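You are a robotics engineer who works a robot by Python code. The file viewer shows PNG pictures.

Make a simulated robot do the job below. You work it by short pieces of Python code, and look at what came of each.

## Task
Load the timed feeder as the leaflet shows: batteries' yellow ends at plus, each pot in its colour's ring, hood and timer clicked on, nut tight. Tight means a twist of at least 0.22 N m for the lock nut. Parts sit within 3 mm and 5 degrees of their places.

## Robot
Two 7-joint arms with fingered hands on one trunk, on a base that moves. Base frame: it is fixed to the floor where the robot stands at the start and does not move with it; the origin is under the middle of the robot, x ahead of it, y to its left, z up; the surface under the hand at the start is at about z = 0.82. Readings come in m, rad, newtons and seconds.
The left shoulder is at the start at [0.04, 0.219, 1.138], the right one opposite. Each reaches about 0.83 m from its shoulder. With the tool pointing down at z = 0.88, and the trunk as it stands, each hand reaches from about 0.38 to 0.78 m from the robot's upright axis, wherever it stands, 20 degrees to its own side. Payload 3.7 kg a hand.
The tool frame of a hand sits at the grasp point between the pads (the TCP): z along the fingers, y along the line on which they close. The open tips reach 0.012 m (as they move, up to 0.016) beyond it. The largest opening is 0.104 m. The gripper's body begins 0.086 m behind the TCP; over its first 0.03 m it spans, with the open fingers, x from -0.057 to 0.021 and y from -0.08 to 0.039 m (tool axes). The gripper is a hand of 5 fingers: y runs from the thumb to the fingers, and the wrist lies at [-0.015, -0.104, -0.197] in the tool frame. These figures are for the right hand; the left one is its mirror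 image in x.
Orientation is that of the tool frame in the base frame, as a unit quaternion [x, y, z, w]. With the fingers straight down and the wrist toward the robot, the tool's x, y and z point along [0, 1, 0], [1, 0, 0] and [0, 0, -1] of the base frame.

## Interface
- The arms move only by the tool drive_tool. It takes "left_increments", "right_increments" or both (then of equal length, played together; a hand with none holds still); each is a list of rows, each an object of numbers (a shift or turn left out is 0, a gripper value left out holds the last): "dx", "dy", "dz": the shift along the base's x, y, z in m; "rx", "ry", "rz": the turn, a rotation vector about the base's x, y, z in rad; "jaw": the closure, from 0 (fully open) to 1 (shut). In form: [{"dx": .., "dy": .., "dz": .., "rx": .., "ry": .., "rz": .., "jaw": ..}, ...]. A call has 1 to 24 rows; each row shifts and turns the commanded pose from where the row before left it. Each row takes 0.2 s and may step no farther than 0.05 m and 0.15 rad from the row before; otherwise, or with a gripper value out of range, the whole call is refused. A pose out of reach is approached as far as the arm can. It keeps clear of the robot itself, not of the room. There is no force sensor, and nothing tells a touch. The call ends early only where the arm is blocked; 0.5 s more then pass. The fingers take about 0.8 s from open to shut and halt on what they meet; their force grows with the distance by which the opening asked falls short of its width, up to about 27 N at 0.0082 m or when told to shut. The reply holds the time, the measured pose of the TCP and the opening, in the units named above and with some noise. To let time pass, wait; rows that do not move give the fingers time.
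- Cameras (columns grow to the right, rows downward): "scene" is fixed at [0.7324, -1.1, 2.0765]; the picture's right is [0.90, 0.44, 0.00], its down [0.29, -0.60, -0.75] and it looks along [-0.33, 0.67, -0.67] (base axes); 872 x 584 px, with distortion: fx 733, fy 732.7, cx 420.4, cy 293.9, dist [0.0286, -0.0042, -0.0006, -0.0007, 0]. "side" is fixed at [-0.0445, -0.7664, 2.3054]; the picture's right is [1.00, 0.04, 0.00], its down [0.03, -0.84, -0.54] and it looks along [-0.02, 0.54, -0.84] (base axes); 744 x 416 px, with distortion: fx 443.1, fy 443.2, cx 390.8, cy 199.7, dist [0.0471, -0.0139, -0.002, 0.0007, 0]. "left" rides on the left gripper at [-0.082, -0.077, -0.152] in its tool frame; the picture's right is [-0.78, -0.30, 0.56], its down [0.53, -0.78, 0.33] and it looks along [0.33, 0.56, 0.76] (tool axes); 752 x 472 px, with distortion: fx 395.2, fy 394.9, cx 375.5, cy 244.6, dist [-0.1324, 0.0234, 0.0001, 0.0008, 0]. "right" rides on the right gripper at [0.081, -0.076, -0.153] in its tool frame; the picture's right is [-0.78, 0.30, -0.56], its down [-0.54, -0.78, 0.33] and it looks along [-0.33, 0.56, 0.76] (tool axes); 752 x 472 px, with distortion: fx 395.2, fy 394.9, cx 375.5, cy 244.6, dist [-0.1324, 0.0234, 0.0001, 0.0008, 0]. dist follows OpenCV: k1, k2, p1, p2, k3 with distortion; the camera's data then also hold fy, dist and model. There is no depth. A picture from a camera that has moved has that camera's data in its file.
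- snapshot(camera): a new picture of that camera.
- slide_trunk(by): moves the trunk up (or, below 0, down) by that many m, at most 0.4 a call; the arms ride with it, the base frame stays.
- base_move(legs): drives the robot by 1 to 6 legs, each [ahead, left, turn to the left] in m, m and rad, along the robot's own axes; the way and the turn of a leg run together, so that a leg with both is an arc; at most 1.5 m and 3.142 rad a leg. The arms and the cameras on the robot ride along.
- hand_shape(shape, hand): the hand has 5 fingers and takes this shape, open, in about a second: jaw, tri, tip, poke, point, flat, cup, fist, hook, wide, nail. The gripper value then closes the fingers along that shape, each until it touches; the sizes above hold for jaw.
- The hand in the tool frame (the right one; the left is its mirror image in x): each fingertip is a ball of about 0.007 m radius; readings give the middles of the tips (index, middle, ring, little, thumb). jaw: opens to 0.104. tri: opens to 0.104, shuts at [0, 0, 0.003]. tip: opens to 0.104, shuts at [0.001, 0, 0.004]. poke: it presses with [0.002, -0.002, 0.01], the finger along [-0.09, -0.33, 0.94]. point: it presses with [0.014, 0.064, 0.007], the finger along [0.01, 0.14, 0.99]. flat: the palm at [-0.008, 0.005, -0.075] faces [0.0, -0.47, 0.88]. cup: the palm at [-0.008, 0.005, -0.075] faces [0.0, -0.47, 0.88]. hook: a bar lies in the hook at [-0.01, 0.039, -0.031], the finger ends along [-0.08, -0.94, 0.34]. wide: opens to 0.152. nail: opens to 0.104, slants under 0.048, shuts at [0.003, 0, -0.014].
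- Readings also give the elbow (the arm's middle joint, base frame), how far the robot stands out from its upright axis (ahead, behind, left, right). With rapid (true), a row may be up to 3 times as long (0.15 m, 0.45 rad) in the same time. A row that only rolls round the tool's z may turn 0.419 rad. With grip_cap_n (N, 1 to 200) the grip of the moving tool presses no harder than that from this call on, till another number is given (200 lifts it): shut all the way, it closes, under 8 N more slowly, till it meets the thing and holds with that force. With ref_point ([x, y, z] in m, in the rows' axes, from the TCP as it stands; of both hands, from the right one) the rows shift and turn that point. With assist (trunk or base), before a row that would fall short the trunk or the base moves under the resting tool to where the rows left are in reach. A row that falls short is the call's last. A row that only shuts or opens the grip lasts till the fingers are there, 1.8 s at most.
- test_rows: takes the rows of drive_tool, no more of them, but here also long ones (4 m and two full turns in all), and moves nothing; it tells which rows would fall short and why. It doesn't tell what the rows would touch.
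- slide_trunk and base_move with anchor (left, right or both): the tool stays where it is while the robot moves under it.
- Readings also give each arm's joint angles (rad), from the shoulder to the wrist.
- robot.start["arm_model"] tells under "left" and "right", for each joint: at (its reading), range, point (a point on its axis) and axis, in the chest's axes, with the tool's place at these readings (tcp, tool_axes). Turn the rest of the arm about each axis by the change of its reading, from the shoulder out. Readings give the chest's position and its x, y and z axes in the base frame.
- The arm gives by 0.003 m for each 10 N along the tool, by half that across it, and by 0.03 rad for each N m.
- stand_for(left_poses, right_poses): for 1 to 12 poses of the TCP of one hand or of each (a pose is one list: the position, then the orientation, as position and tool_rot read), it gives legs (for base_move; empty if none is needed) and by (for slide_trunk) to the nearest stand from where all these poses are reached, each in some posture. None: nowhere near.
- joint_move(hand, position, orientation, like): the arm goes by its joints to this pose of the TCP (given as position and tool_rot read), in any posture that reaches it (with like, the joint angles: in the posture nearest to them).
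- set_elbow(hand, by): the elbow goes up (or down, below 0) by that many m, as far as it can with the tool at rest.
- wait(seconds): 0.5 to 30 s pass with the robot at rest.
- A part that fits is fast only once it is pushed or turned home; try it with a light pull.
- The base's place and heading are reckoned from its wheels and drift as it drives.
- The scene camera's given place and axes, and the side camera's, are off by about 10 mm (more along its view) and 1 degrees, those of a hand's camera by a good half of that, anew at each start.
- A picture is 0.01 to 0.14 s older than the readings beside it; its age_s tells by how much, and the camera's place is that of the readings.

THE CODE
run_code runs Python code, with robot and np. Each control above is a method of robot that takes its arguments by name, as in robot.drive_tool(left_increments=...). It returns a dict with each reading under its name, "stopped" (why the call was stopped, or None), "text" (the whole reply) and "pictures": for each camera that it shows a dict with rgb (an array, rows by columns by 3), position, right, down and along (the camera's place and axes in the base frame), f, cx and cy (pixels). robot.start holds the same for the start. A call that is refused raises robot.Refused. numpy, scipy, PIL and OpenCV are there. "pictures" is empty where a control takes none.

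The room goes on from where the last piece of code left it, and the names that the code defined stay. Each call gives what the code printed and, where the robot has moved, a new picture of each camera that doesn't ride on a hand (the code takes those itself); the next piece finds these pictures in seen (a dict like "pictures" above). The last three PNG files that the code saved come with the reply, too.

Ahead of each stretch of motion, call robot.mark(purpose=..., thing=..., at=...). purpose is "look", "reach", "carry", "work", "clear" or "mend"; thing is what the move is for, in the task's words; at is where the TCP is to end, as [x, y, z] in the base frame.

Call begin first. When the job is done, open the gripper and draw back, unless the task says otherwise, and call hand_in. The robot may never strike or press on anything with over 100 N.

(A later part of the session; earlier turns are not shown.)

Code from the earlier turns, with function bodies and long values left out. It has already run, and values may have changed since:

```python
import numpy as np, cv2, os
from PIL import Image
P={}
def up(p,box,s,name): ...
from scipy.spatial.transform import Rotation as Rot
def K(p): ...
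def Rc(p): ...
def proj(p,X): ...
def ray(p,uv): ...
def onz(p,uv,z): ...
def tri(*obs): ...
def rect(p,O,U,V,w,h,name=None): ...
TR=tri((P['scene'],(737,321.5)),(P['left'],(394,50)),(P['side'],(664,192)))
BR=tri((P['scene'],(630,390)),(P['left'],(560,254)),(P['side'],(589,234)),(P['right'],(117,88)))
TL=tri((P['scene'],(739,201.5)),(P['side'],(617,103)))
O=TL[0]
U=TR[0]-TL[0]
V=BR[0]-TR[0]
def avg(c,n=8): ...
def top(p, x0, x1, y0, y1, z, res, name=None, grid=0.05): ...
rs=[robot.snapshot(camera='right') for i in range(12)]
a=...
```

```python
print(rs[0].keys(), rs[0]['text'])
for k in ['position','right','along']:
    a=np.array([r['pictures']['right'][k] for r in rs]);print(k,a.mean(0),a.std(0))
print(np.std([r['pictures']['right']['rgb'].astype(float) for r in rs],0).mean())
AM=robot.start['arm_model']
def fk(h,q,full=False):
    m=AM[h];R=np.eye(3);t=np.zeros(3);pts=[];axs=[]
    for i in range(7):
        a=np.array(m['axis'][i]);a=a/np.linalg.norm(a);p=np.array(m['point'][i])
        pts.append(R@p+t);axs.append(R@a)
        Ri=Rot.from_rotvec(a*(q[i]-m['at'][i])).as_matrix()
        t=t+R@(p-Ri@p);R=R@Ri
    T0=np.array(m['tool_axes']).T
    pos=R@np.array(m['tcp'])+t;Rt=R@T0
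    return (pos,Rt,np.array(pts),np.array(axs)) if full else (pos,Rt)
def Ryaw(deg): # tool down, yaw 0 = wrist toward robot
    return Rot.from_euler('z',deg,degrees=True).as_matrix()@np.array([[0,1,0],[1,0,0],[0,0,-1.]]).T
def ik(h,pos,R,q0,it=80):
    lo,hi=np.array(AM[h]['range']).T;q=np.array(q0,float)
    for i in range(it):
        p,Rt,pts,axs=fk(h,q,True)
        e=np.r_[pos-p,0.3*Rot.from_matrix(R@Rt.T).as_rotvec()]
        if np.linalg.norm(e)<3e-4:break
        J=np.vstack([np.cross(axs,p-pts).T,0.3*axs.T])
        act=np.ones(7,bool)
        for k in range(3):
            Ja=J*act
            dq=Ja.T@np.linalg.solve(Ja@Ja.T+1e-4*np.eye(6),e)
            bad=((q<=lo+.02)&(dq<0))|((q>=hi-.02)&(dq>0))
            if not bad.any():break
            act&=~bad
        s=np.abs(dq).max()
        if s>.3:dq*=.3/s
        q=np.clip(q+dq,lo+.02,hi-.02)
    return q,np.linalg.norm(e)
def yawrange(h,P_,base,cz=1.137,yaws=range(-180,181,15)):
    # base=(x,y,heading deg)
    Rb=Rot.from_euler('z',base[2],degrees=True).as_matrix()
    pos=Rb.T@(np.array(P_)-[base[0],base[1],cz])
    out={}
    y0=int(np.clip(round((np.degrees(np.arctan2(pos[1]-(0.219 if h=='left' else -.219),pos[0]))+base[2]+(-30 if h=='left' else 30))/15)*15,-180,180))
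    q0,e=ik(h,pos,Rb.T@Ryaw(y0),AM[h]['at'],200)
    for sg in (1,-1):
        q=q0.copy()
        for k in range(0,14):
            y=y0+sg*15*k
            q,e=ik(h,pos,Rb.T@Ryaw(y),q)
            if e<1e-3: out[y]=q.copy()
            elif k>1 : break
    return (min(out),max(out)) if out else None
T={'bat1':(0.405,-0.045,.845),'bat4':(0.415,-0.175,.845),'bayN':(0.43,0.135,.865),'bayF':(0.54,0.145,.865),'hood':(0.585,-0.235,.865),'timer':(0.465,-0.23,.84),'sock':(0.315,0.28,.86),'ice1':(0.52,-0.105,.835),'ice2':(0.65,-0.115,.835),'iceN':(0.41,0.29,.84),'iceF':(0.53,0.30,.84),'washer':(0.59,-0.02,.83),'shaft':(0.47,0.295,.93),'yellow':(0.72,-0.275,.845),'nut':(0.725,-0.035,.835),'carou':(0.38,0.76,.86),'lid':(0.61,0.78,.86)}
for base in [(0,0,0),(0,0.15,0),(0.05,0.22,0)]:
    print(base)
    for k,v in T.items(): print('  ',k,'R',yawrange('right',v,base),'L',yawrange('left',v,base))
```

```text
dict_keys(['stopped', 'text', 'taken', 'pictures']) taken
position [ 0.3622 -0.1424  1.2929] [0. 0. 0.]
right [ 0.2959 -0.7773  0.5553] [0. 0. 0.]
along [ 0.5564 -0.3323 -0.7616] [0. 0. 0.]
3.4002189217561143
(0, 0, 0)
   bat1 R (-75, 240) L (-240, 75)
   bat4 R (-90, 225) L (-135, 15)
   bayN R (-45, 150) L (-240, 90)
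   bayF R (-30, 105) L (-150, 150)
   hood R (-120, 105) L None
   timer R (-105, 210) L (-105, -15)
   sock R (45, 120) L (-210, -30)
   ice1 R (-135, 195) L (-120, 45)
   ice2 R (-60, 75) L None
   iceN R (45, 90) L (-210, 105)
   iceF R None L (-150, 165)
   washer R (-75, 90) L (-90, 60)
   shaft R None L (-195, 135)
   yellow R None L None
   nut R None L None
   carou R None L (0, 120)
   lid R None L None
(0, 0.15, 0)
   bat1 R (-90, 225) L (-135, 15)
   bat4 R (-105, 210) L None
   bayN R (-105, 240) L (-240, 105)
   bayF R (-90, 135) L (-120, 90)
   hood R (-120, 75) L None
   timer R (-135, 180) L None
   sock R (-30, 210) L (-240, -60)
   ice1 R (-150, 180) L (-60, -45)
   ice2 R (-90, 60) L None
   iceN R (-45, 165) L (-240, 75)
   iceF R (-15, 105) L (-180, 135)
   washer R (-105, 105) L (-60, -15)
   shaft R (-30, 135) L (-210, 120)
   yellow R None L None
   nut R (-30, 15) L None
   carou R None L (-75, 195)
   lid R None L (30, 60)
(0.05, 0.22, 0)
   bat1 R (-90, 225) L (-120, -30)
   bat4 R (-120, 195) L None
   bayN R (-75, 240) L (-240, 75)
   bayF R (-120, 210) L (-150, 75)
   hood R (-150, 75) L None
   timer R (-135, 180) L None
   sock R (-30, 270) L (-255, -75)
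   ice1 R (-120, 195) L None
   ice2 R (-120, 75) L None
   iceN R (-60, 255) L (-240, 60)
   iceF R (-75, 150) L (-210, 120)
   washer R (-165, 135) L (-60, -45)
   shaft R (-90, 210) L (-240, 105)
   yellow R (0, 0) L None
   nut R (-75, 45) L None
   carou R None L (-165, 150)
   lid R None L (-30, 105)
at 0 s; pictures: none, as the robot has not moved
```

```python
import pickle,copy
def Rq(q): return Rot.from_quat(q).as_matrix()
S0=robot.start
MNT={}
for h in ['left','right']:
    Rt=Rq(S0[h+'_tool_rot']);pt=np.array(S0[h+'_position'])
    MNT[h]=(Rc(P[h])@Rt, Rt.T@(P[h]['position']-pt))   # rows: cam axes in the tool frame ; position in tool frame
    print(h,MNT[h],S0[h+'_position'],S0[h+'_tool_rot'])
def camat(h,pos,R,img=None):
    p=dict(P[h]);A=MNT[h][0]@R.T
    p['right'],p['down'],p['along']=A;p['position']=np.array(pos)+R@MNT[h][1]
    if img is not None:p['rgb']=img
    return p
def circ(c,r,n=48):
    a=np.linspace(0,2*np.pi,n+1);return np.c_[c[0]+r*np.cos(a),c[1]+r*np.sin(a),np.full(n+1,c[2])]
def box(c,lx,ly,deg):
    R=Rot.from_euler('z',deg,degrees=True).as_matrix()
    k=np.array([[1,1,0],[1,-1,0],[-1,-1,0],[-1,1,0],[1,1,0]])*[lx/2,ly/2,0]
    k=np.vstack([np.linspace(k[i],k[i+1],8) for i in range(4)])
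    return k@R.T+c
def draw(p,curves,s=1,boxp=None,col=(255,255,0),im=None):
    x0,y0,x1,y1=boxp if boxp else (0,0,p['rgb'].shape[1],p['rgb'].shape[0])
    if im is None:
        im=cv2.resize(p['rgb'][y0:y1,x0:x1],None,fx=s,fy=s,interpolation=cv2.INTER_CUBIC).copy()
    for c in curves:
        c=np.atleast_2d(c)
        Xc=(c-p['position'])@Rc(p).T
        ok=(Xc[:,2]>.02)&(np.hypot(Xc[:,0],Xc[:,1])<1.5*Xc[:,2])
        uv=(proj(p,c)-[x0,y0]+.5)*s-.5
        if len(c)==1:
            if ok[0]: cv2.drawMarker(im,tuple(int(v) for v in np.round(uv[0])),col,0,9,1)
        for i in range(len(c)-1):
            if ok[i] and ok[i+1]: cv2.line(im,tuple(int(v) for v in np.round(uv[i]*16)),tuple(int(v) for v in np.round(uv[i+1]*16)),col,1,cv2.LINE_AA,4)
    return im
def save(im,n): Image.fromarray(im).save(n)
rough=[circ((.465,.285,.89),.118),circ((.465,.285,.83),.11),np.array([[.465,.285,.83],[.465,.285,.94]]),box((.48,.125,.855),.15,.06,4.5),box((.32,.272,.85),.04,.05,4.5),box((.55,-.165,.825),.41,.33,4.5),circ((.37,.75,.84),.105),circ((.6,.77,.84),.118),np.array([[.673,.07,.82],[.825,.094,1.076],[.77,.494,1.08],[.62,.47,.82],[.673,.07,.82]])]
ims=[]
for pos,yaw in [((.52,.28,1.12),-20),((.50,.38,1.10),-35),((.50,.42,1.10),-50),((.46,.42,1.12),-20)]:
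    ims.append(draw(camat('left',pos,Ryaw(yaw)),rough))
save(np.vstack([np.hstack(ims[:2]),np.hstack(ims[2:])]),'a.png')
save(draw(P['scene'],rough,2,(380,130,800,584)),'b.png')
```

```text
left (array([[-0.7744, -0.2973,  0.5586],
       [ 0.5377, -0.7745,  0.3332],
       [ 0.3336,  0.5583,  0.7596]]), array([-0.0814, -0.0768, -0.1527])) [0.5664, 0.1644, 1.1407] [0.706, 0.708, -0.001, -0.001]
right (array([[-0.7757,  0.2959, -0.5575],
       [-0.5352, -0.7765,  0.3326],
       [-0.3345,  0.5564,  0.7607]]), array([ 0.0821, -0.0757, -0.1523])) [0.4379, -0.2241, 1.1404] [0.707, 0.707, 0.001, -0.001]
at 0 s; pictures: a.png, b.png
```

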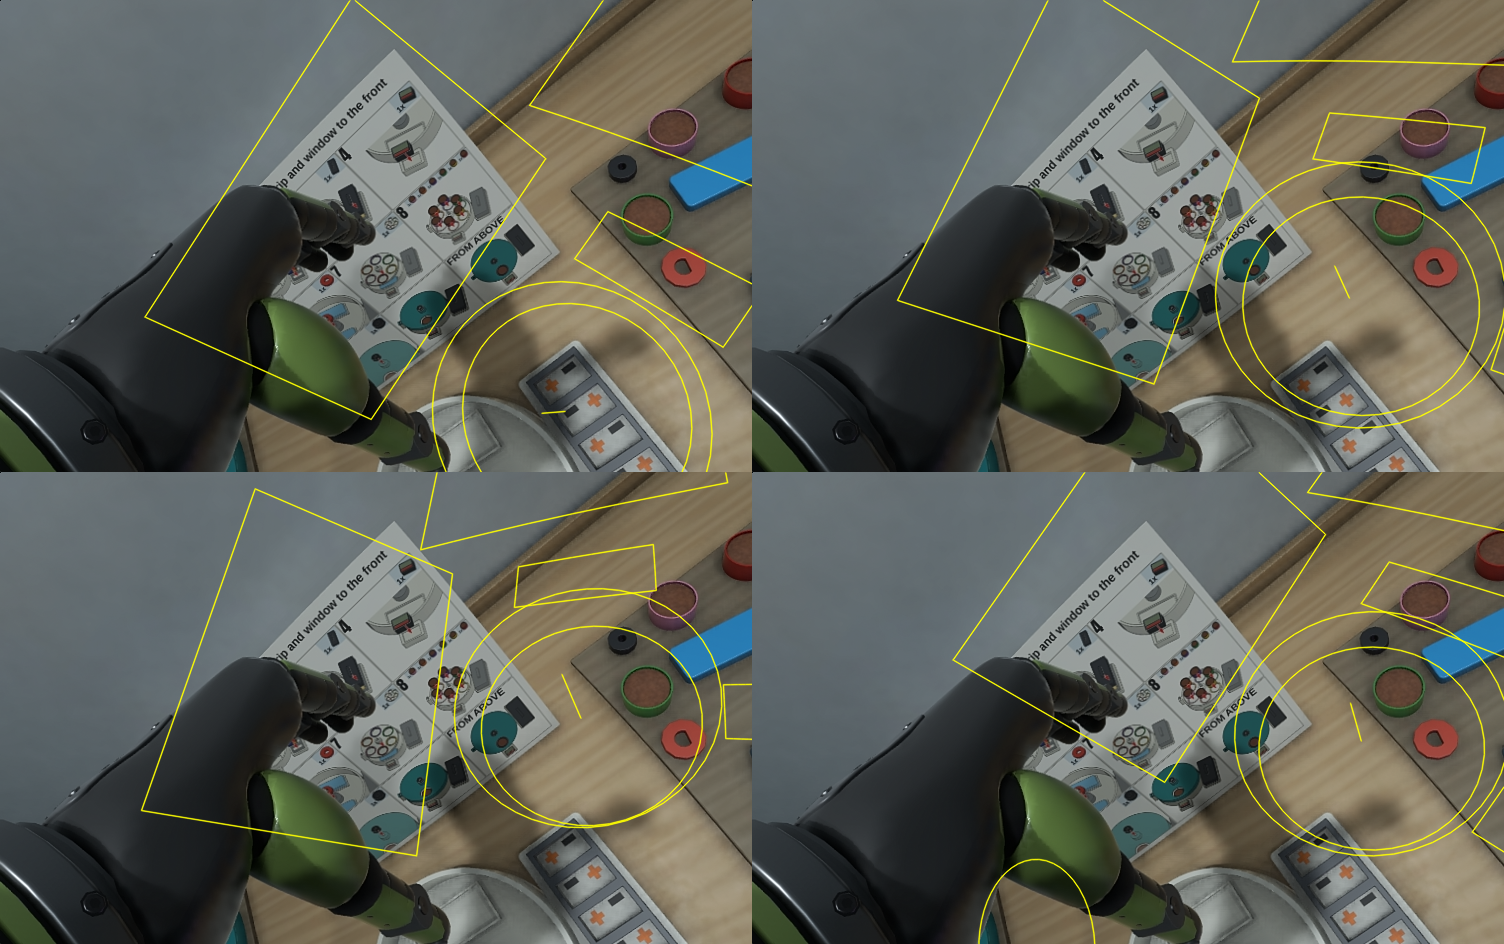

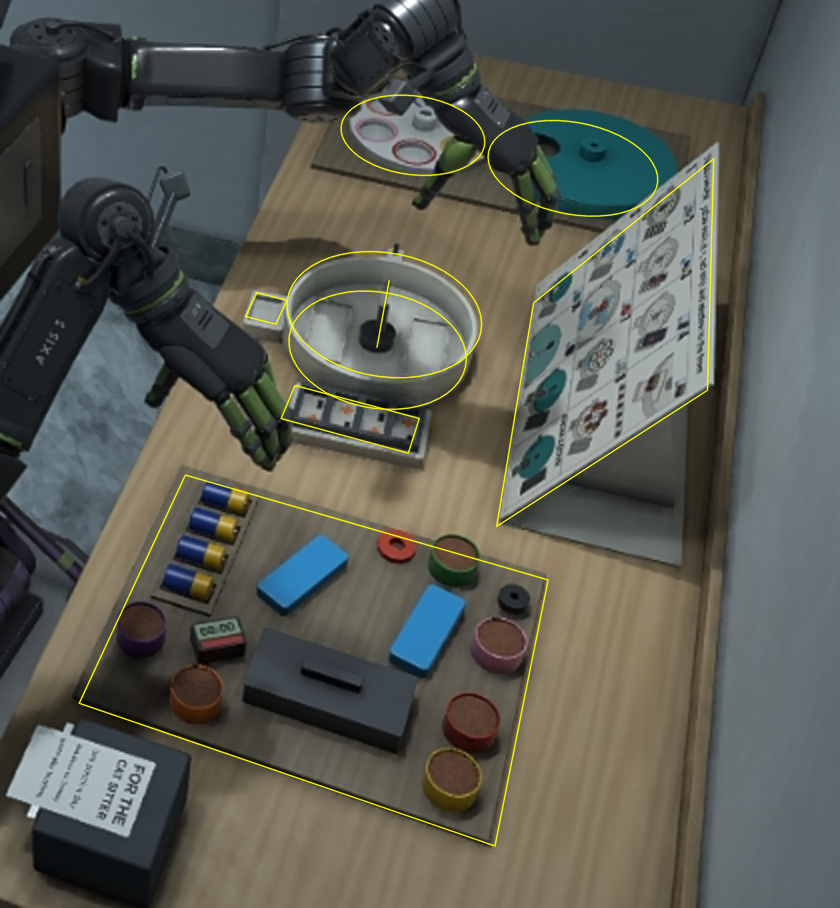

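```python
from scipy.spatial.transform import Slerp
CMD={'left':[np.array([0.566,0.1645,1.1405]),Ryaw(0),0.0],'right':[np.array([0.438,-0.224,1.1405]),Ryaw(0),0.0]}
LAST=S0; FR=[]; STAND=0
def yawof(R): return np.degrees(np.arctan2(R[1,1],R[0,1]))
def plan(h,keys,vmax=0.04,wmax=0.13,blend=0.03,start=None):
    # keys: (pos,R or yaw or None,jaw or None[,v per row]) -> list of poses, one per row
    p0,R0,j0=start if start else CMD[h]
    Ps=[np.array(p0,float)];Rs=[R0];Js=[j0];Vs=[]
    for k in keys:
        Ps.append(np.array(k[0],float) if k[0] is not None else Ps[-1])
        Rs.append(Rs[-1] if k[1] is None else (Ryaw(k[1]) if np.isscalar(k[1]) else k[1]))
        Js.append(Js[-1] if k[2] is None else k[2]);Vs.append(k[3] if len(k)>3 else vmax)
    n=len(Ps)-1
    rv=[Rot.from_matrix(Rs[i+1]@Rs[i].T).as_rotvec() for i in range(n)]
    L=[np.linalg.norm(Ps[i+1]-Ps[i]) for i in range(n)]
    Tn=np.array([max(L[i]/Vs[i],np.linalg.norm(rv[i])/wmax,0.3) for i in range(n)])
    tk=np.r_[0,np.cumsum(Tn)]
    # each segment's progress is smoothed in time: rounds the corners and eases in and out
    w=1.6
    N=int(np.ceil(tk[-1]+w)); sc=(N-w)/tk[-1]; tk=tk*sc
    out=[]
    for r in range(1,N+1):
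        ts=np.linspace(r-w,r,41)
        f=[np.mean(np.clip((ts-tk[i])/(tk[i+1]-tk[i]),0,1)) for i in range(n)]
        p=Ps[0]+sum(f[i]*(Ps[i+1]-Ps[i]) for i in range(n));R=Rs[0]
        for i in range(n): R=Rot.from_rotvec(rv[i]*f[i]).as_matrix()@R
        j=Js[0]+sum(f[i]*(Js[i+1]-Js[i]) for i in range(n))
        out.append((p,R,float(np.clip(j,0,1))))
    return out
def rows_of(h,poses,start=None):
    p,R,j=start if start else CMD[h];rows=[]
    for p1,R1,j1 in poses:
        d=p1-p;w=Rot.from_matrix(R1@R.T).as_rotvec()
        row=dict(dx=d[0],dy=d[1],dz=d[2],rx=w[0],ry=w[1],rz=w[2])
        row={k:float(v) for k,v in row.items()}
        if abs(j1-j)>1e-6: row['jaw']=float(j1)
        rows.append(row);p,R,j=p1,R1,j1
    return rows
def status(r,hs=('left','right')):
    for h in hs:
        p=np.array(r[h+'_position']);R=Rq(r[h+'_tool_rot'])
        print(h,'pos',p,'err mm',np.round((p-CMD[h][0])*1e3,1),'rot err deg',np.round(np.degrees(Rot.from_matrix(R@CMD[h][1].T).as_rotvec()),2),'open',r[h+'_opening'],'q',r[h+'_joint angles'])
    if r['stopped']: print('STOPPED',r['stopped'])
def run(left=None,right=None,quiet=False,**kw):
    global LAST
    pl={h:list(v) for h,v in (('left',left),('right',right)) if v}
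    N=max(len(v) for v in pl.values())
    for h in pl: pl[h]+=[pl[h][-1]]*(N-len(pl[h]))
    for a in range(0,N,24):
        args={h+'_increments':rows_of(h,pl[h][a:a+24]) for h in pl}
        r=robot.drive_tool(**args,**kw);LAST=r
        for h in pl: CMD[h]=list(pl[h][a:a+24][-1])
        if r['stopped']: print(r['text']);break
    if not quiet: print('t',r['t'],'rows',N); status(r,list(pl))
    return r
def test(left=None,right=None):
    pl={h:list(v) for h,v in (('left',left),('right',right)) if v}
    N=max(len(v) for v in pl.values())
    st=max(1,int(np.ceil(N/24)))
    for h in pl:
        pl[h]+=[pl[h][-1]]*(N-len(pl[h])); pl[h]=pl[h][::-1][::st][::-1]
    r=robot.test_rows(**{h+'_increments':rows_of(h,pl[h]) for h in pl}); print(N,'rows:',r['text']); return r
def snap(c,tag='',n=4):
    p=avg(c,n);p['cam']=c;p['tag']=tag;p['stand']=STAND;p['id']=len(FR)
    p['read']={k:v for k,v in LAST.items() if k not in('pictures','arm_model')}
    p['cmd']=copy.deepcopy(CMD);FR.append(p);return p
for c in ['scene','side','left','right']:
    p=P[c];p['cam']=c;p['tag']='start';p['stand']=0;p['id']=len(FR);p['read']={k:v for k,v in S0.items() if k not in('pictures','arm_model')};p['cmd']=copy.deepcopy(CMD);FR.append(p)
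robot.mark(purpose='reach',thing='first battery',at=[0.405,-0.045,0.93])
LAST=robot.hand_shape(shape='tip',hand='right'); print(LAST['text'])
L=plan('left',[((.52,.29,1.11),-22,None)]);R_=plan('right',[((.42,-.10,1.03),2,0.2)])
test(L,R_)
run(L,R_);print(LAST['text'])
a=snap('left','way1');b=snap('right','way1');c=snap('scene','way1')
save(a['rgb'],'a.png');save(b['rgb'],'b.png')
```

```text
t: 0.9
left_position: [0.5662, 0.1643, 1.1408]
left_tool_rot: [0.706, 0.708, 0.0, -0.002]
left_opening: 0.1034
left_shape: jaw
left_fingertips: [[-0.0053, 0.0581, 0.0032], [0.0114, 0.0587, 0.0041], [0.0283, 0.0593, 0.0006], [0.0433, 0.0568, -0.0186], [-0.0006, -0.059, 0.0019]]
left_joint angles: [1.513, 0.452, -0.756, 1.532, 0.885, -1.916, 0.689]
left_elbow: [0.331, 0.3469, 1.1343]
right_position: [0.4377, -0.2242, 1.1403]
right_tool_rot: [0.707, 0.707, 0.0, -0.002]
right_opening: 0.1028
right_shape: tip
right_fingertips: [[0.0013, 0.0581, 0.0034], [-0.0087, -0.0043, -0.0423], [-0.0247, -0.0076, -0.0496], [-0.0372, -0.0093, -0.0555], [-0.0003, -0.0587, 0.0018]]
right_joint angles: [1.52, 0.833, -0.731, 2.039, 1.267, -2.004, 0.946]
right_elbow: [0.2638, -0.4435, 1.1414]
trunk travel left (down, up): [-0.375, 0.096]
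robot x, y, heading: [-0.0005, 0.0018, -0.001]
stands out: [0.643, 0.359, 0.424, 0.523]
chest position: [0.0028, -0.0011, 1.1368]
chest axes: [[1.0, 0.0, -0.0024], [0.0, 1.0, 0.0005], [0.0024, -0.0005, 1.0]]
6 rows: every row is in reach
left fingertips at the last pose, as now bent (base frame): [[0.571, 0.263, 1.109], [0.578, 0.278, 1.108], [0.586, 0.293, 1.112], [0.588, 0.308, 1.131], [0.465, 0.312, 1.11]]
right fingertips at the last pose, as now bent (base frame): [[0.477, -0.096, 1.028], [0.415, -0.108, 1.073], [0.412, -0.124, 1.081], [0.411, -0.136, 1.087], [0.36, -0.101, 1.029]]
t 3.4 rows 6
left pos [0.5196 0.2926 1.113 ] err mm [-0.4  2.6  3. ] rot err deg [ 0.06 -0.09 -0.17] open 0.1034 q [1.344, 0.883, -0.614, 1.658, 1.292, -1.721, 0.192]
right pos [ 0.419  -0.0982  1.0323] err mm [-1.   1.8  2.3] rot err deg [ 0.08  0.24 -0.06] open 0.0819 q [1.606, 0.67, -1.246, 2.227, 1.15, -1.763, 1.408]
t: 3.4
left_position: [0.5196, 0.2926, 1.113]
left_tool_rot: [0.83, 0.558, 0.001, 0.0]
left_opening: 0.1034
left_shape: jaw
left_fingertips: [[-0.0053, 0.0581, 0.0032], [0.0114, 0.0587, 0.0041], [0.0283, 0.0593, 0.0006], [0.0433, 0.0568, -0.0186], [-0.0006, -0.059, 0.0019]]
left_joint angles: [1.344, 0.883, -0.614, 1.658, 1.292, -1.721, 0.192]
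left_elbow: [0.251, 0.4565, 1.1056]
right_position: [0.419, -0.0982, 1.0323]
right_tool_rot: [0.695, 0.719, -0.001, -0.002]
right_opening: 0.0819
right_shape: tip
right_fingertips: [[0.0003, 0.0477, 0.0041], [-0.0094, -0.0045, -0.0469], [-0.025, -0.0066, -0.0549], [-0.0367, -0.0083, -0.0608], [0.0011, -0.0499, 0.0028]]
right_joint angles: [1.606, 0.67, -1.246, 2.227, 1.15, -1.763, 1.408]
right_elbow: [0.2982, -0.4013, 1.15]
left joints allow a turn about the tool's z of: [1.396, -2.618]
right joints allow a turn about the tool's z of: [2.269, -4.014]
trunk travel left (down, up): [-0.375, 0.096]
robot x, y, heading: [-0.0005, 0.0018, -0.001]
stands out: [0.599, 0.36, 0.535, 0.471]
chest position: [0.0019, 0.0008, 1.135]
chest axes: [[1.0, 0.0001, -0.002], [-0.0001, 1.0, -0.0006], [0.002, 0.0006, 1.0]]
at 3 s; pictures: scene, side, a.png, b.png
```

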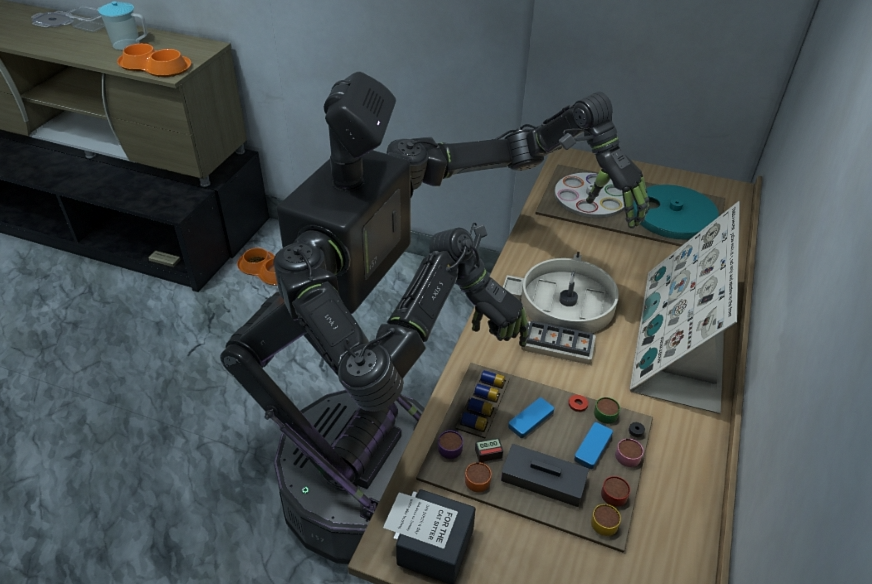

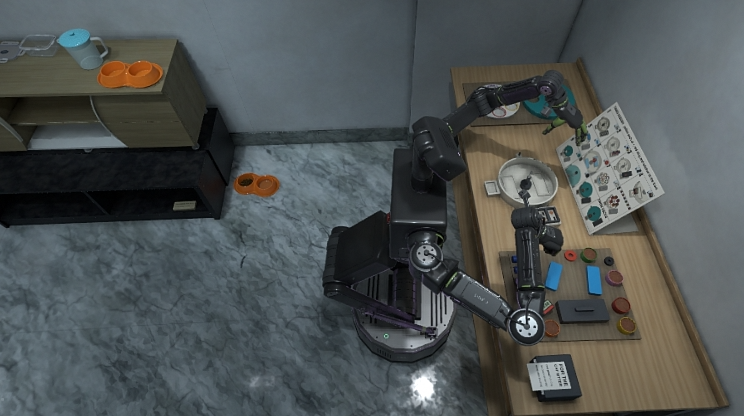

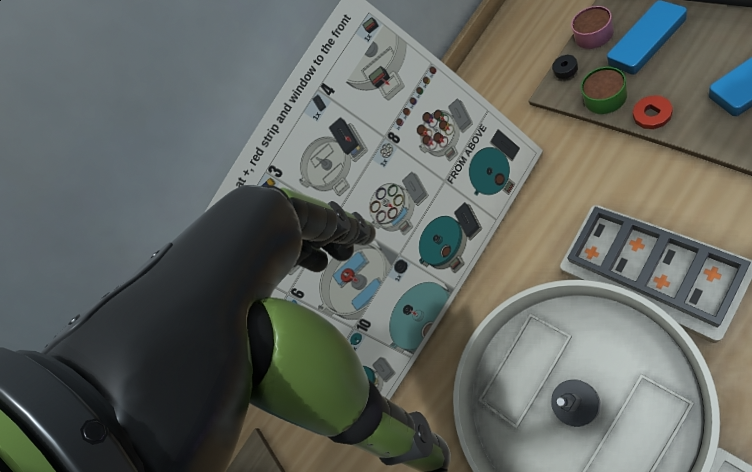

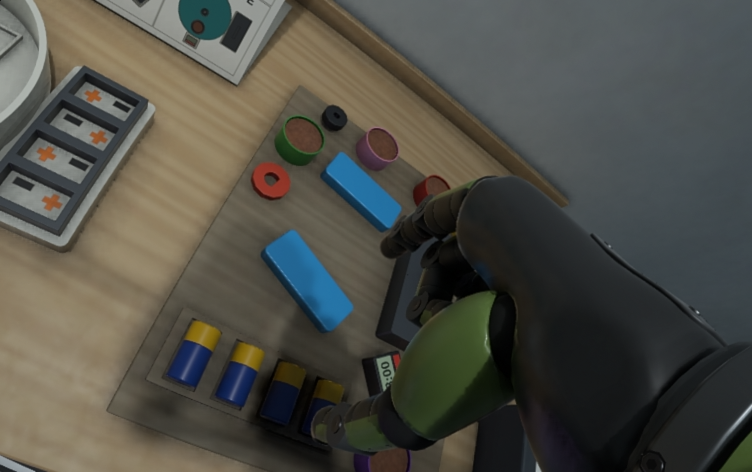

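```python
CROP={}
def crop(p,box,s,name,gain=1.0):
    x0,y0,x1,y1=box
    im=cv2.resize(p['rgb'][y0:y1,x0:x1],None,fx=s,fy=s,interpolation=cv2.INTER_CUBIC)
    if gain!=1: im=(255*(im/255.)**(1/gain)).astype(np.uint8)
    CROP[name]=(p['id'],x0,y0,s)
    save(im,name);return im
def unz(name,uv):
    i,x0,y0,s=CROP[name];return i,(np.array(uv,float)+.5)/s-.5+[x0,y0]
print([(f['id'],f['cam'],f['tag']) for f in FR])
crop(FR[4],(550,195,752,350),7,'a.png',1.3)
crop(FR[5],(0,55,170,260),6,'b.png',1.3)
crop(FR[4],(445,270,752,472),4,'c.png',1.3)
```

```text
[(0, 'scene', 'start'), (1, 'side', 'start'), (2, 'left', 'start'), (3, 'right', 'start'), (4, 'left', 'way1'), (5, 'right', 'way1'), (6, 'scene', 'way1')]
at 3 s; pictures: a.png, b.png, c.png
```

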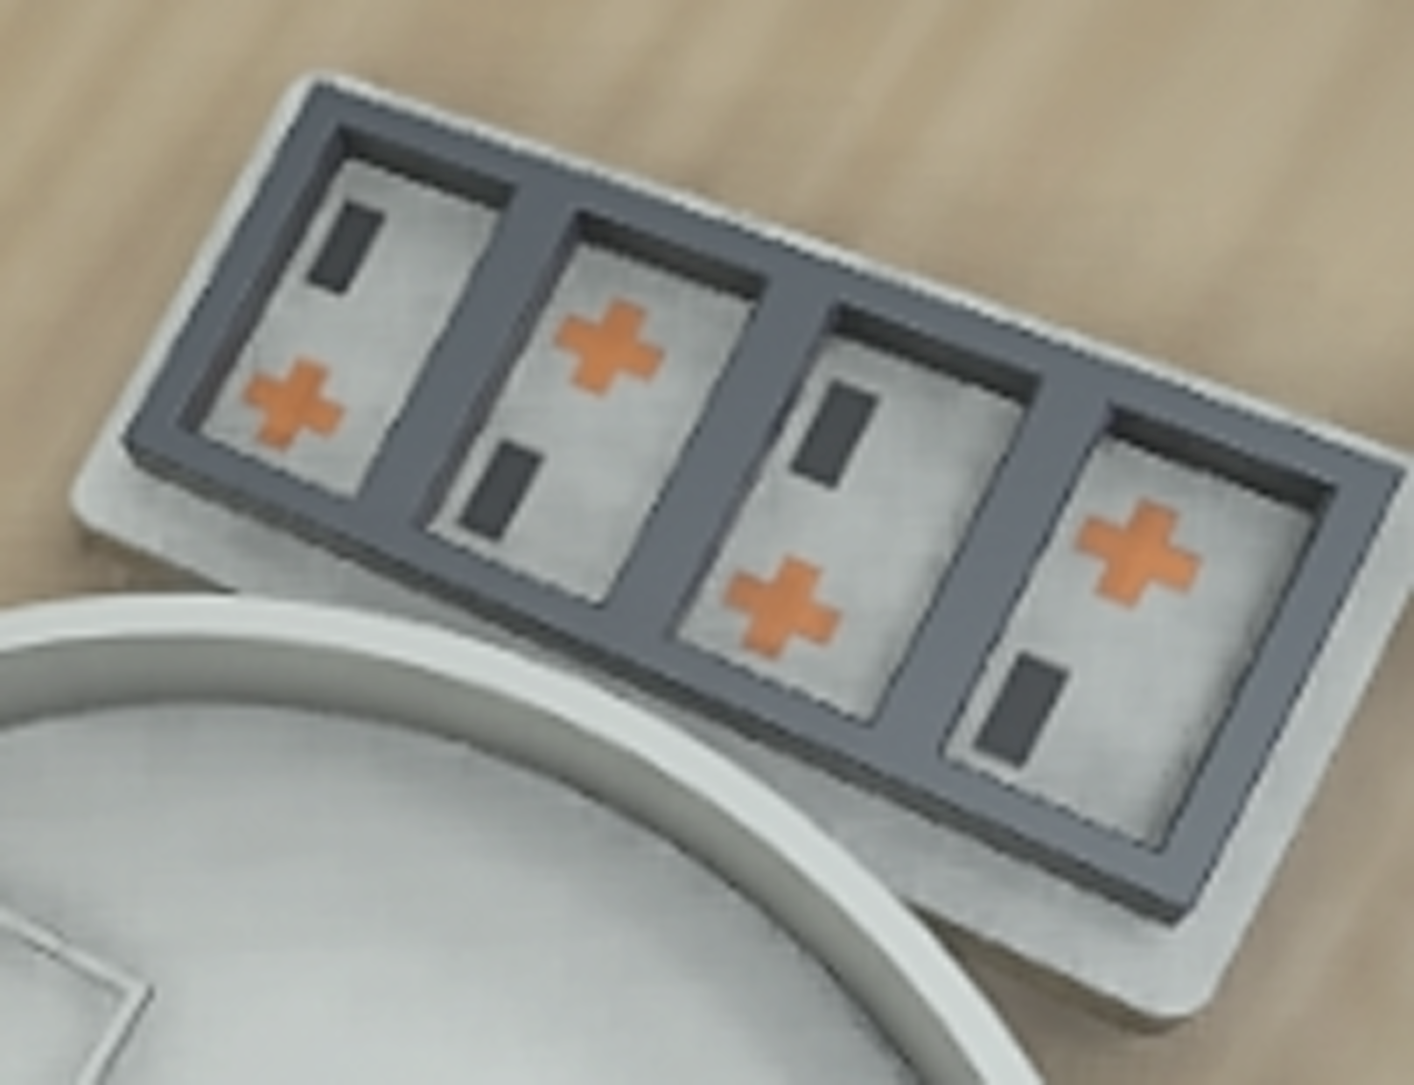

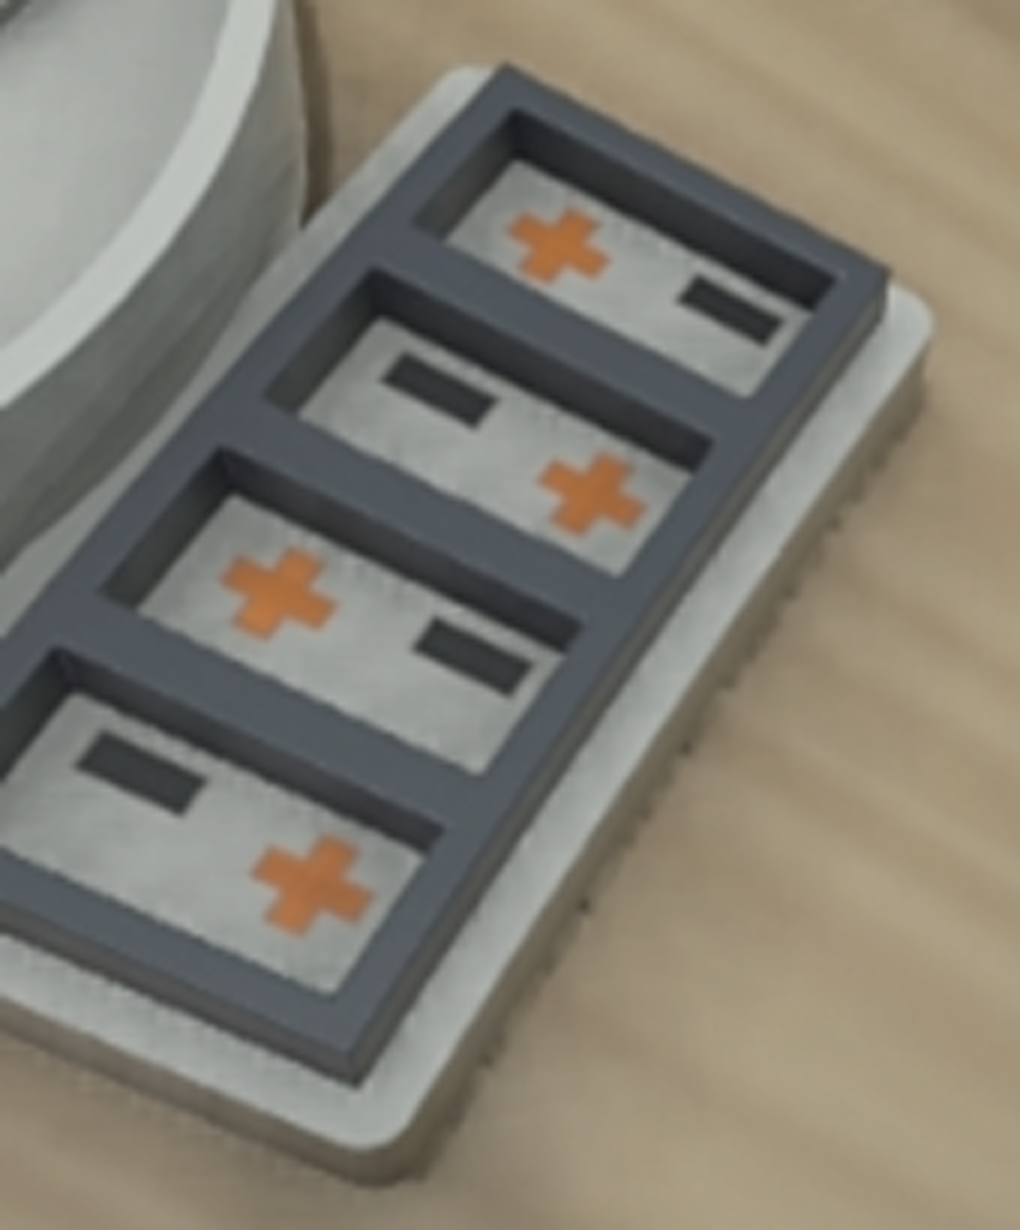

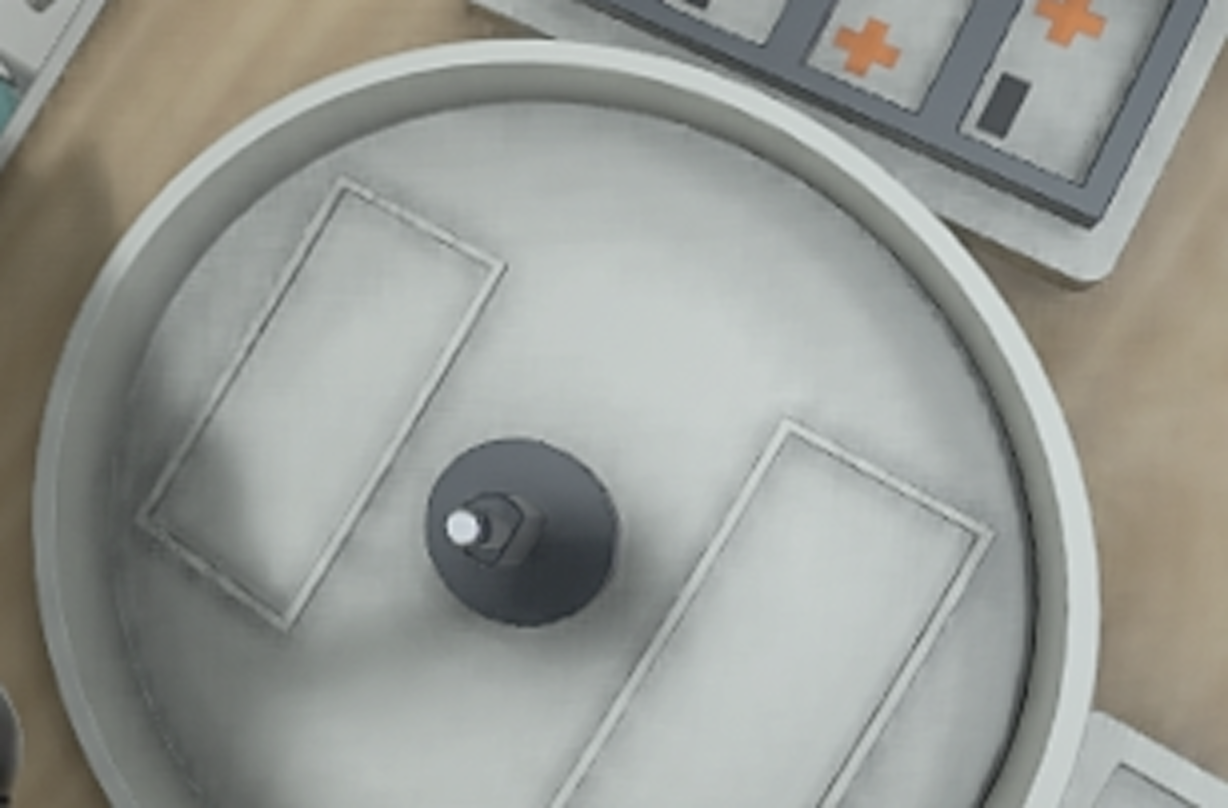

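```python
for f in FR:
    if f['cam'] in('left','right'):
        h=f['cam'];Rt=Rq(f['read'][h+'_tool_rot']);pt=np.array(f['read'][h+'_position'])
        print(f['id'],h,Rt.T@(f['position']-pt),np.degrees(Rot.from_matrix(Rc(f)@Rt@MNT[h][0].T).as_rotvec()))
from scipy.ndimage import map_coordinates
X={};PRI={}
def par(n,v,s=1.0,over=False):
    if n not in X or over: X[n]=float(v);PRI[n]=(float(v),s)
class Tr(dict):
    def __init__(s,d): super().__init__(d);s.used=set()
    def __getitem__(s,k): s.used.add(k);return super().__getitem__(k)
def ex(w):
    w=np.asarray(w,float);t=np.linalg.norm(w)
    Kx=np.array([[0,-w[2],w[1]],[w[2],0,-w[0]],[-w[1],w[0],0]])
    return np.eye(3)+Kx if t<1e-9 else np.eye(3)+np.sin(t)/t*Kx+(1-np.cos(t))/t/t*Kx@Kx
def v3(x,n): return np.array([x[n+'0'],x[n+'1'],x[n+'2']])
def rz(t): c,s=np.cos(t),np.sin(t);return np.array([[c,-s,0],[s,c,0],[0,0,1.]])
for c,st,sr in [('scene',.012,.018),('side',.012,.018),('left',.005,.009),('right',.005,.009)]:
    for i in range(3): par(f'{c}_t{i}',0,st);par(f'{c}_r{i}',0,sr)
def prep(f):
    if 'R0' in f: return
    f['R0']=Rc(f)
    if f['cam'] in MNT:
        h=f['cam'];f['Rt0']=MNT[h][0].T@f['R0'];f['Rt0']=f['Rt0'].T;f['pt0']=f['position']-f['Rt0']@MNT[h][1]
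        for i in range(3): par(f"f{f['id']}_t{i}",0,.0012);par(f"f{f['id']}_r{i}",0,.002)
        s=f['stand']
        for i in range(3): par(f's{s}_{i}',0,1e-7 if s==0 else .02)
def tcp(f,x=None):
    x=X if x is None else x;prep(f);n=f"f{f['id']}_";s=v3(x,f"s{f['stand']}_");Rs=rz(s[2])
    return Rs@(f['pt0']+v3(x,n+'t'))+[s[0],s[1],0], Rs@ex(v3(x,n+'r'))@f['Rt0']
def campose(f,x):
    prep(f);c=f['cam']
    if c in MNT:
        pt,Rt=tcp(f,x)
        return ex(v3(x,c+'_r'))@MNT[c][0]@Rt.T, pt+Rt@(MNT[c][1]+v3(x,c+'_t'))
    return ex(v3(x,c+'_r'))@f['R0'], f['position']+v3(x,c+'_t')
def pj(f,x,Pw):
    R,C=campose(f,x);q=(np.atleast_2d(Pw)-C)@R.T
    a,b=q[:,0]/q[:,2],q[:,1]/q[:,2];r2=a*a+b*b;k1,k2,p1,p2,k3=f['dist'];d=1+k1*r2+k2*r2*r2
    return np.c_[f['f']*(a*d+2*p1*a*b+p2*(r2+2*a*a))+f['cx'],f['fy']*(b*d+p1*(r2+2*b*b)+2*p2*a*b)+f['cy']]
def cal(f):
    R,C=campose(f,X);g=dict(f);g['right'],g['down'],g['along']=R;g['position']=C;return g
BL={}
def solve(keys=None,free=None,it=6,verbose=False):
    bl=[BL[k] for k in (keys if keys is not None else BL)]
    deps=[]
    for fn,sig in bl:
        t=Tr(X);fn(t);deps.append([n for n in t.used if (free is None or free(n)) and PRI[n][1]>1e-6])
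    names=sorted(set(sum(deps,[])));ix={n:i for i,n in enumerate(names)}
    for k in range(it):
        H=np.diag([1/PRI[n][1]**2 for n in names]);g=np.array([(X[n]-PRI[n][0])/PRI[n][1]**2 for n in names])
        for (fn,sig),d in zip(bl,deps):
            if not d: continue
            r=fn(X)/sig;J=np.zeros((len(r),len(d)))
            for j,n in enumerate(d):
                X[n]+=1e-6;J[:,j]=(fn(X)/sig-r)/1e-6;X[n]-=1e-6
            w=1/(1+(r/2)**2) if k>0 or it<4 else 1/np.maximum(1,np.abs(r)/2)
            ii=[ix[n] for n in d];H[np.ix_(ii,ii)]+=J.T@(J*w[:,None]);g[ii]+=J.T@(w*r)
        dx=-np.linalg.solve(H,g)
        for n in names:X[n]+=dx[ix[n]]
    global SD
    SD=dict(zip(names,np.sqrt(np.diag(np.linalg.inv(H)))))
def show(pre,sc=1e3):
    print('  '.join(f"{n}={X[n]*(57.296 if n.endswith('th') or n[-3:-1]=='_r' else sc):.2f}"+(f"±{SD[n]*(57.296 if n.endswith('th') or n[-3:-1]=='_r' else sc):.2f}" if n in SD else '') for n in X if n.startswith(pre)))
def addpt(key,fid,uv,fn,sig=.4):
    f=FR[fid];prep(f);uv=np.array(uv,float)
    BL[('pt',key,fid)]=(lambda x:(pj(f,x,fn(x))[0]-uv),sig)
def freept(n,X0):
    for i in range(3):par(f'P{n}_{i}',X0[i],1)
    return lambda x:v3(x,f'P{n}_')
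def Fd(x,L): return np.atleast_2d(L)@rz(x['F_th']).T+[x['F_x'],x['F_y'],0]
for n,v,s in [('x',.465,1),('y',.285,1),('th',.08,1),('bu',0,1e-7),('bv',-.16,.05),('pit',.039,1),('sw',.029,1),('sl',.053,1),('fl',.078,1),('fw',.032,1),('zt',.855,1),('zf',.845,1)]: par('F_'+n,v,s)
def slotc(i,su,sv,z='F_zt'): return lambda x:Fd(x,[x['F_bu']+(i-1.5)*x['F_pit']+su*x['F_sw']/2,x['F_bv']+sv*x['F_sl']/2,x[z]])
def framec(su,sv): return lambda x:Fd(x,[x['F_bu']+su*x['F_fl'],x['F_bv']+sv*x['F_fw'],x['F_zt']])
def pick(img,key,uv,fn,sig=.4):
    fid,p=unz(img,uv);addpt(key,fid,p,fn,sig)
for (su,sv),uv in {(1,-1):(318,81),(1,1):(123,440),(-1,1):(1190,908),(-1,-1):(1408,468)}.items(): pick('a.png',f'fr{su}{sv}',uv,framec(su,sv))
for (su,sv),uv in {(1,1):(506,62),(1,-1):(890,270),(-1,-1):(350,1055)}.items(): pick('b.png',f'fr{su}{sv}',uv,framec(su,sv))
A={3:[(340,126),(520,187),(354,499),(180,425),(350,158)],2:[(579,209),(770,277),(604,607),(419,526),(582,241)],1:[(836,304),(1043,375),(873,726),(670,637),(830,335)],0:[(1114,401),(1337,486),(1162,851),(941,753),(1102,434)]}
for i,l in A.items():
    for (su,sv,z),uv in zip([(1,-1,'F_zt'),(-1,-1,'F_zt'),(-1,1,'F_zt'),(1,1,'F_zt'),(1,-1,'F_zf')],l): pick('a.png',f'sl{i}{su}{sv}{z}',uv,slotc(i,su,sv,z))
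B={3:[(514,108),(840,277),(746,397),(411,224),(522,159)],2:[(372,266),(716,440),(616,578),(261,396),(382,316)],1:[(219,446),(584,625),(477,775),(97,591),(235,493)],0:[(55,647),(447,828),(328,997),None,(77,692)]}
for i,l in B.items():
    for (su,sv,z),uv in zip([(1,1,'F_zt'),(1,-1,'F_zt'),(-1,-1,'F_zt'),(-1,1,'F_zt'),(1,1,'F_zf')],l):
        if uv: pick('b.png',f'sl{i}{su}{sv}{z}',uv,slotc(i,su,sv,z))
solve();show('F_');show('left');show('right')
def resid(pre=None):
    d={}
    for k,(fn,s) in BL.items():
        if pre and not pre(k):continue
        d.setdefault((k[0],k[2]),[]).append(fn(X))
    print({k:(len(np.concatenate(v)),round(float(np.median(np.abs(np.concatenate(v)))*1.48),2),round(float(np.abs(np.concatenate(v)).max()),1)) for k,v in d.items()})
resid()
crop(FR[4],(510,0,752,180),6,'a.png',1.3)
crop(FR[5],(90,70,430,440),3.5,'b.png',1.4)
crop(FR[3],(0,70,380,460),3,'c.png',1.4)
```

```text
2 left [-0.0814 -0.0768 -0.1527] [0. 0. 0.]
3 right [ 0.0821 -0.0757 -0.1523] [0. 0. 0.]
4 left [-0.0801 -0.0762 -0.1521] [ 0.073  -0.123   0.2701]
5 right [ 0.0802 -0.0762 -0.1519] [ 0.0223  0.0244 -0.0104]
F_x=461.74±9.92  F_y=287.51±49.39  F_th=9.69±0.37  F_bu=0.00  F_bv=-159.99±49.94  F_pit=36.30±1.01  F_sw=27.32±0.78  F_sl=52.69±1.44  F_fl=74.18±2.07  F_fw=31.90±0.88  F_zt=841.56±11.49  F_zf=828.92±11.88
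left_t0=-0.34±4.90  left_r0=-0.02±0.36  left_t1=0.06±3.95  left_r1=-0.04±0.36  left_t2=-1.14±3.93  left_r2=0.09±0.36
right_t0=0.33±4.84  right_r0=0.53±0.31  right_t1=0.09±4.02  right_r1=0.37±0.33  right_t2=1.14±3.93  right_r2=0.17±0.35
{('pt', 4): (48, 0.19, 0.6), ('pt', 5): (44, 0.34, 0.7)}
at 3 s; pictures: a.png, b.png, c.png
```

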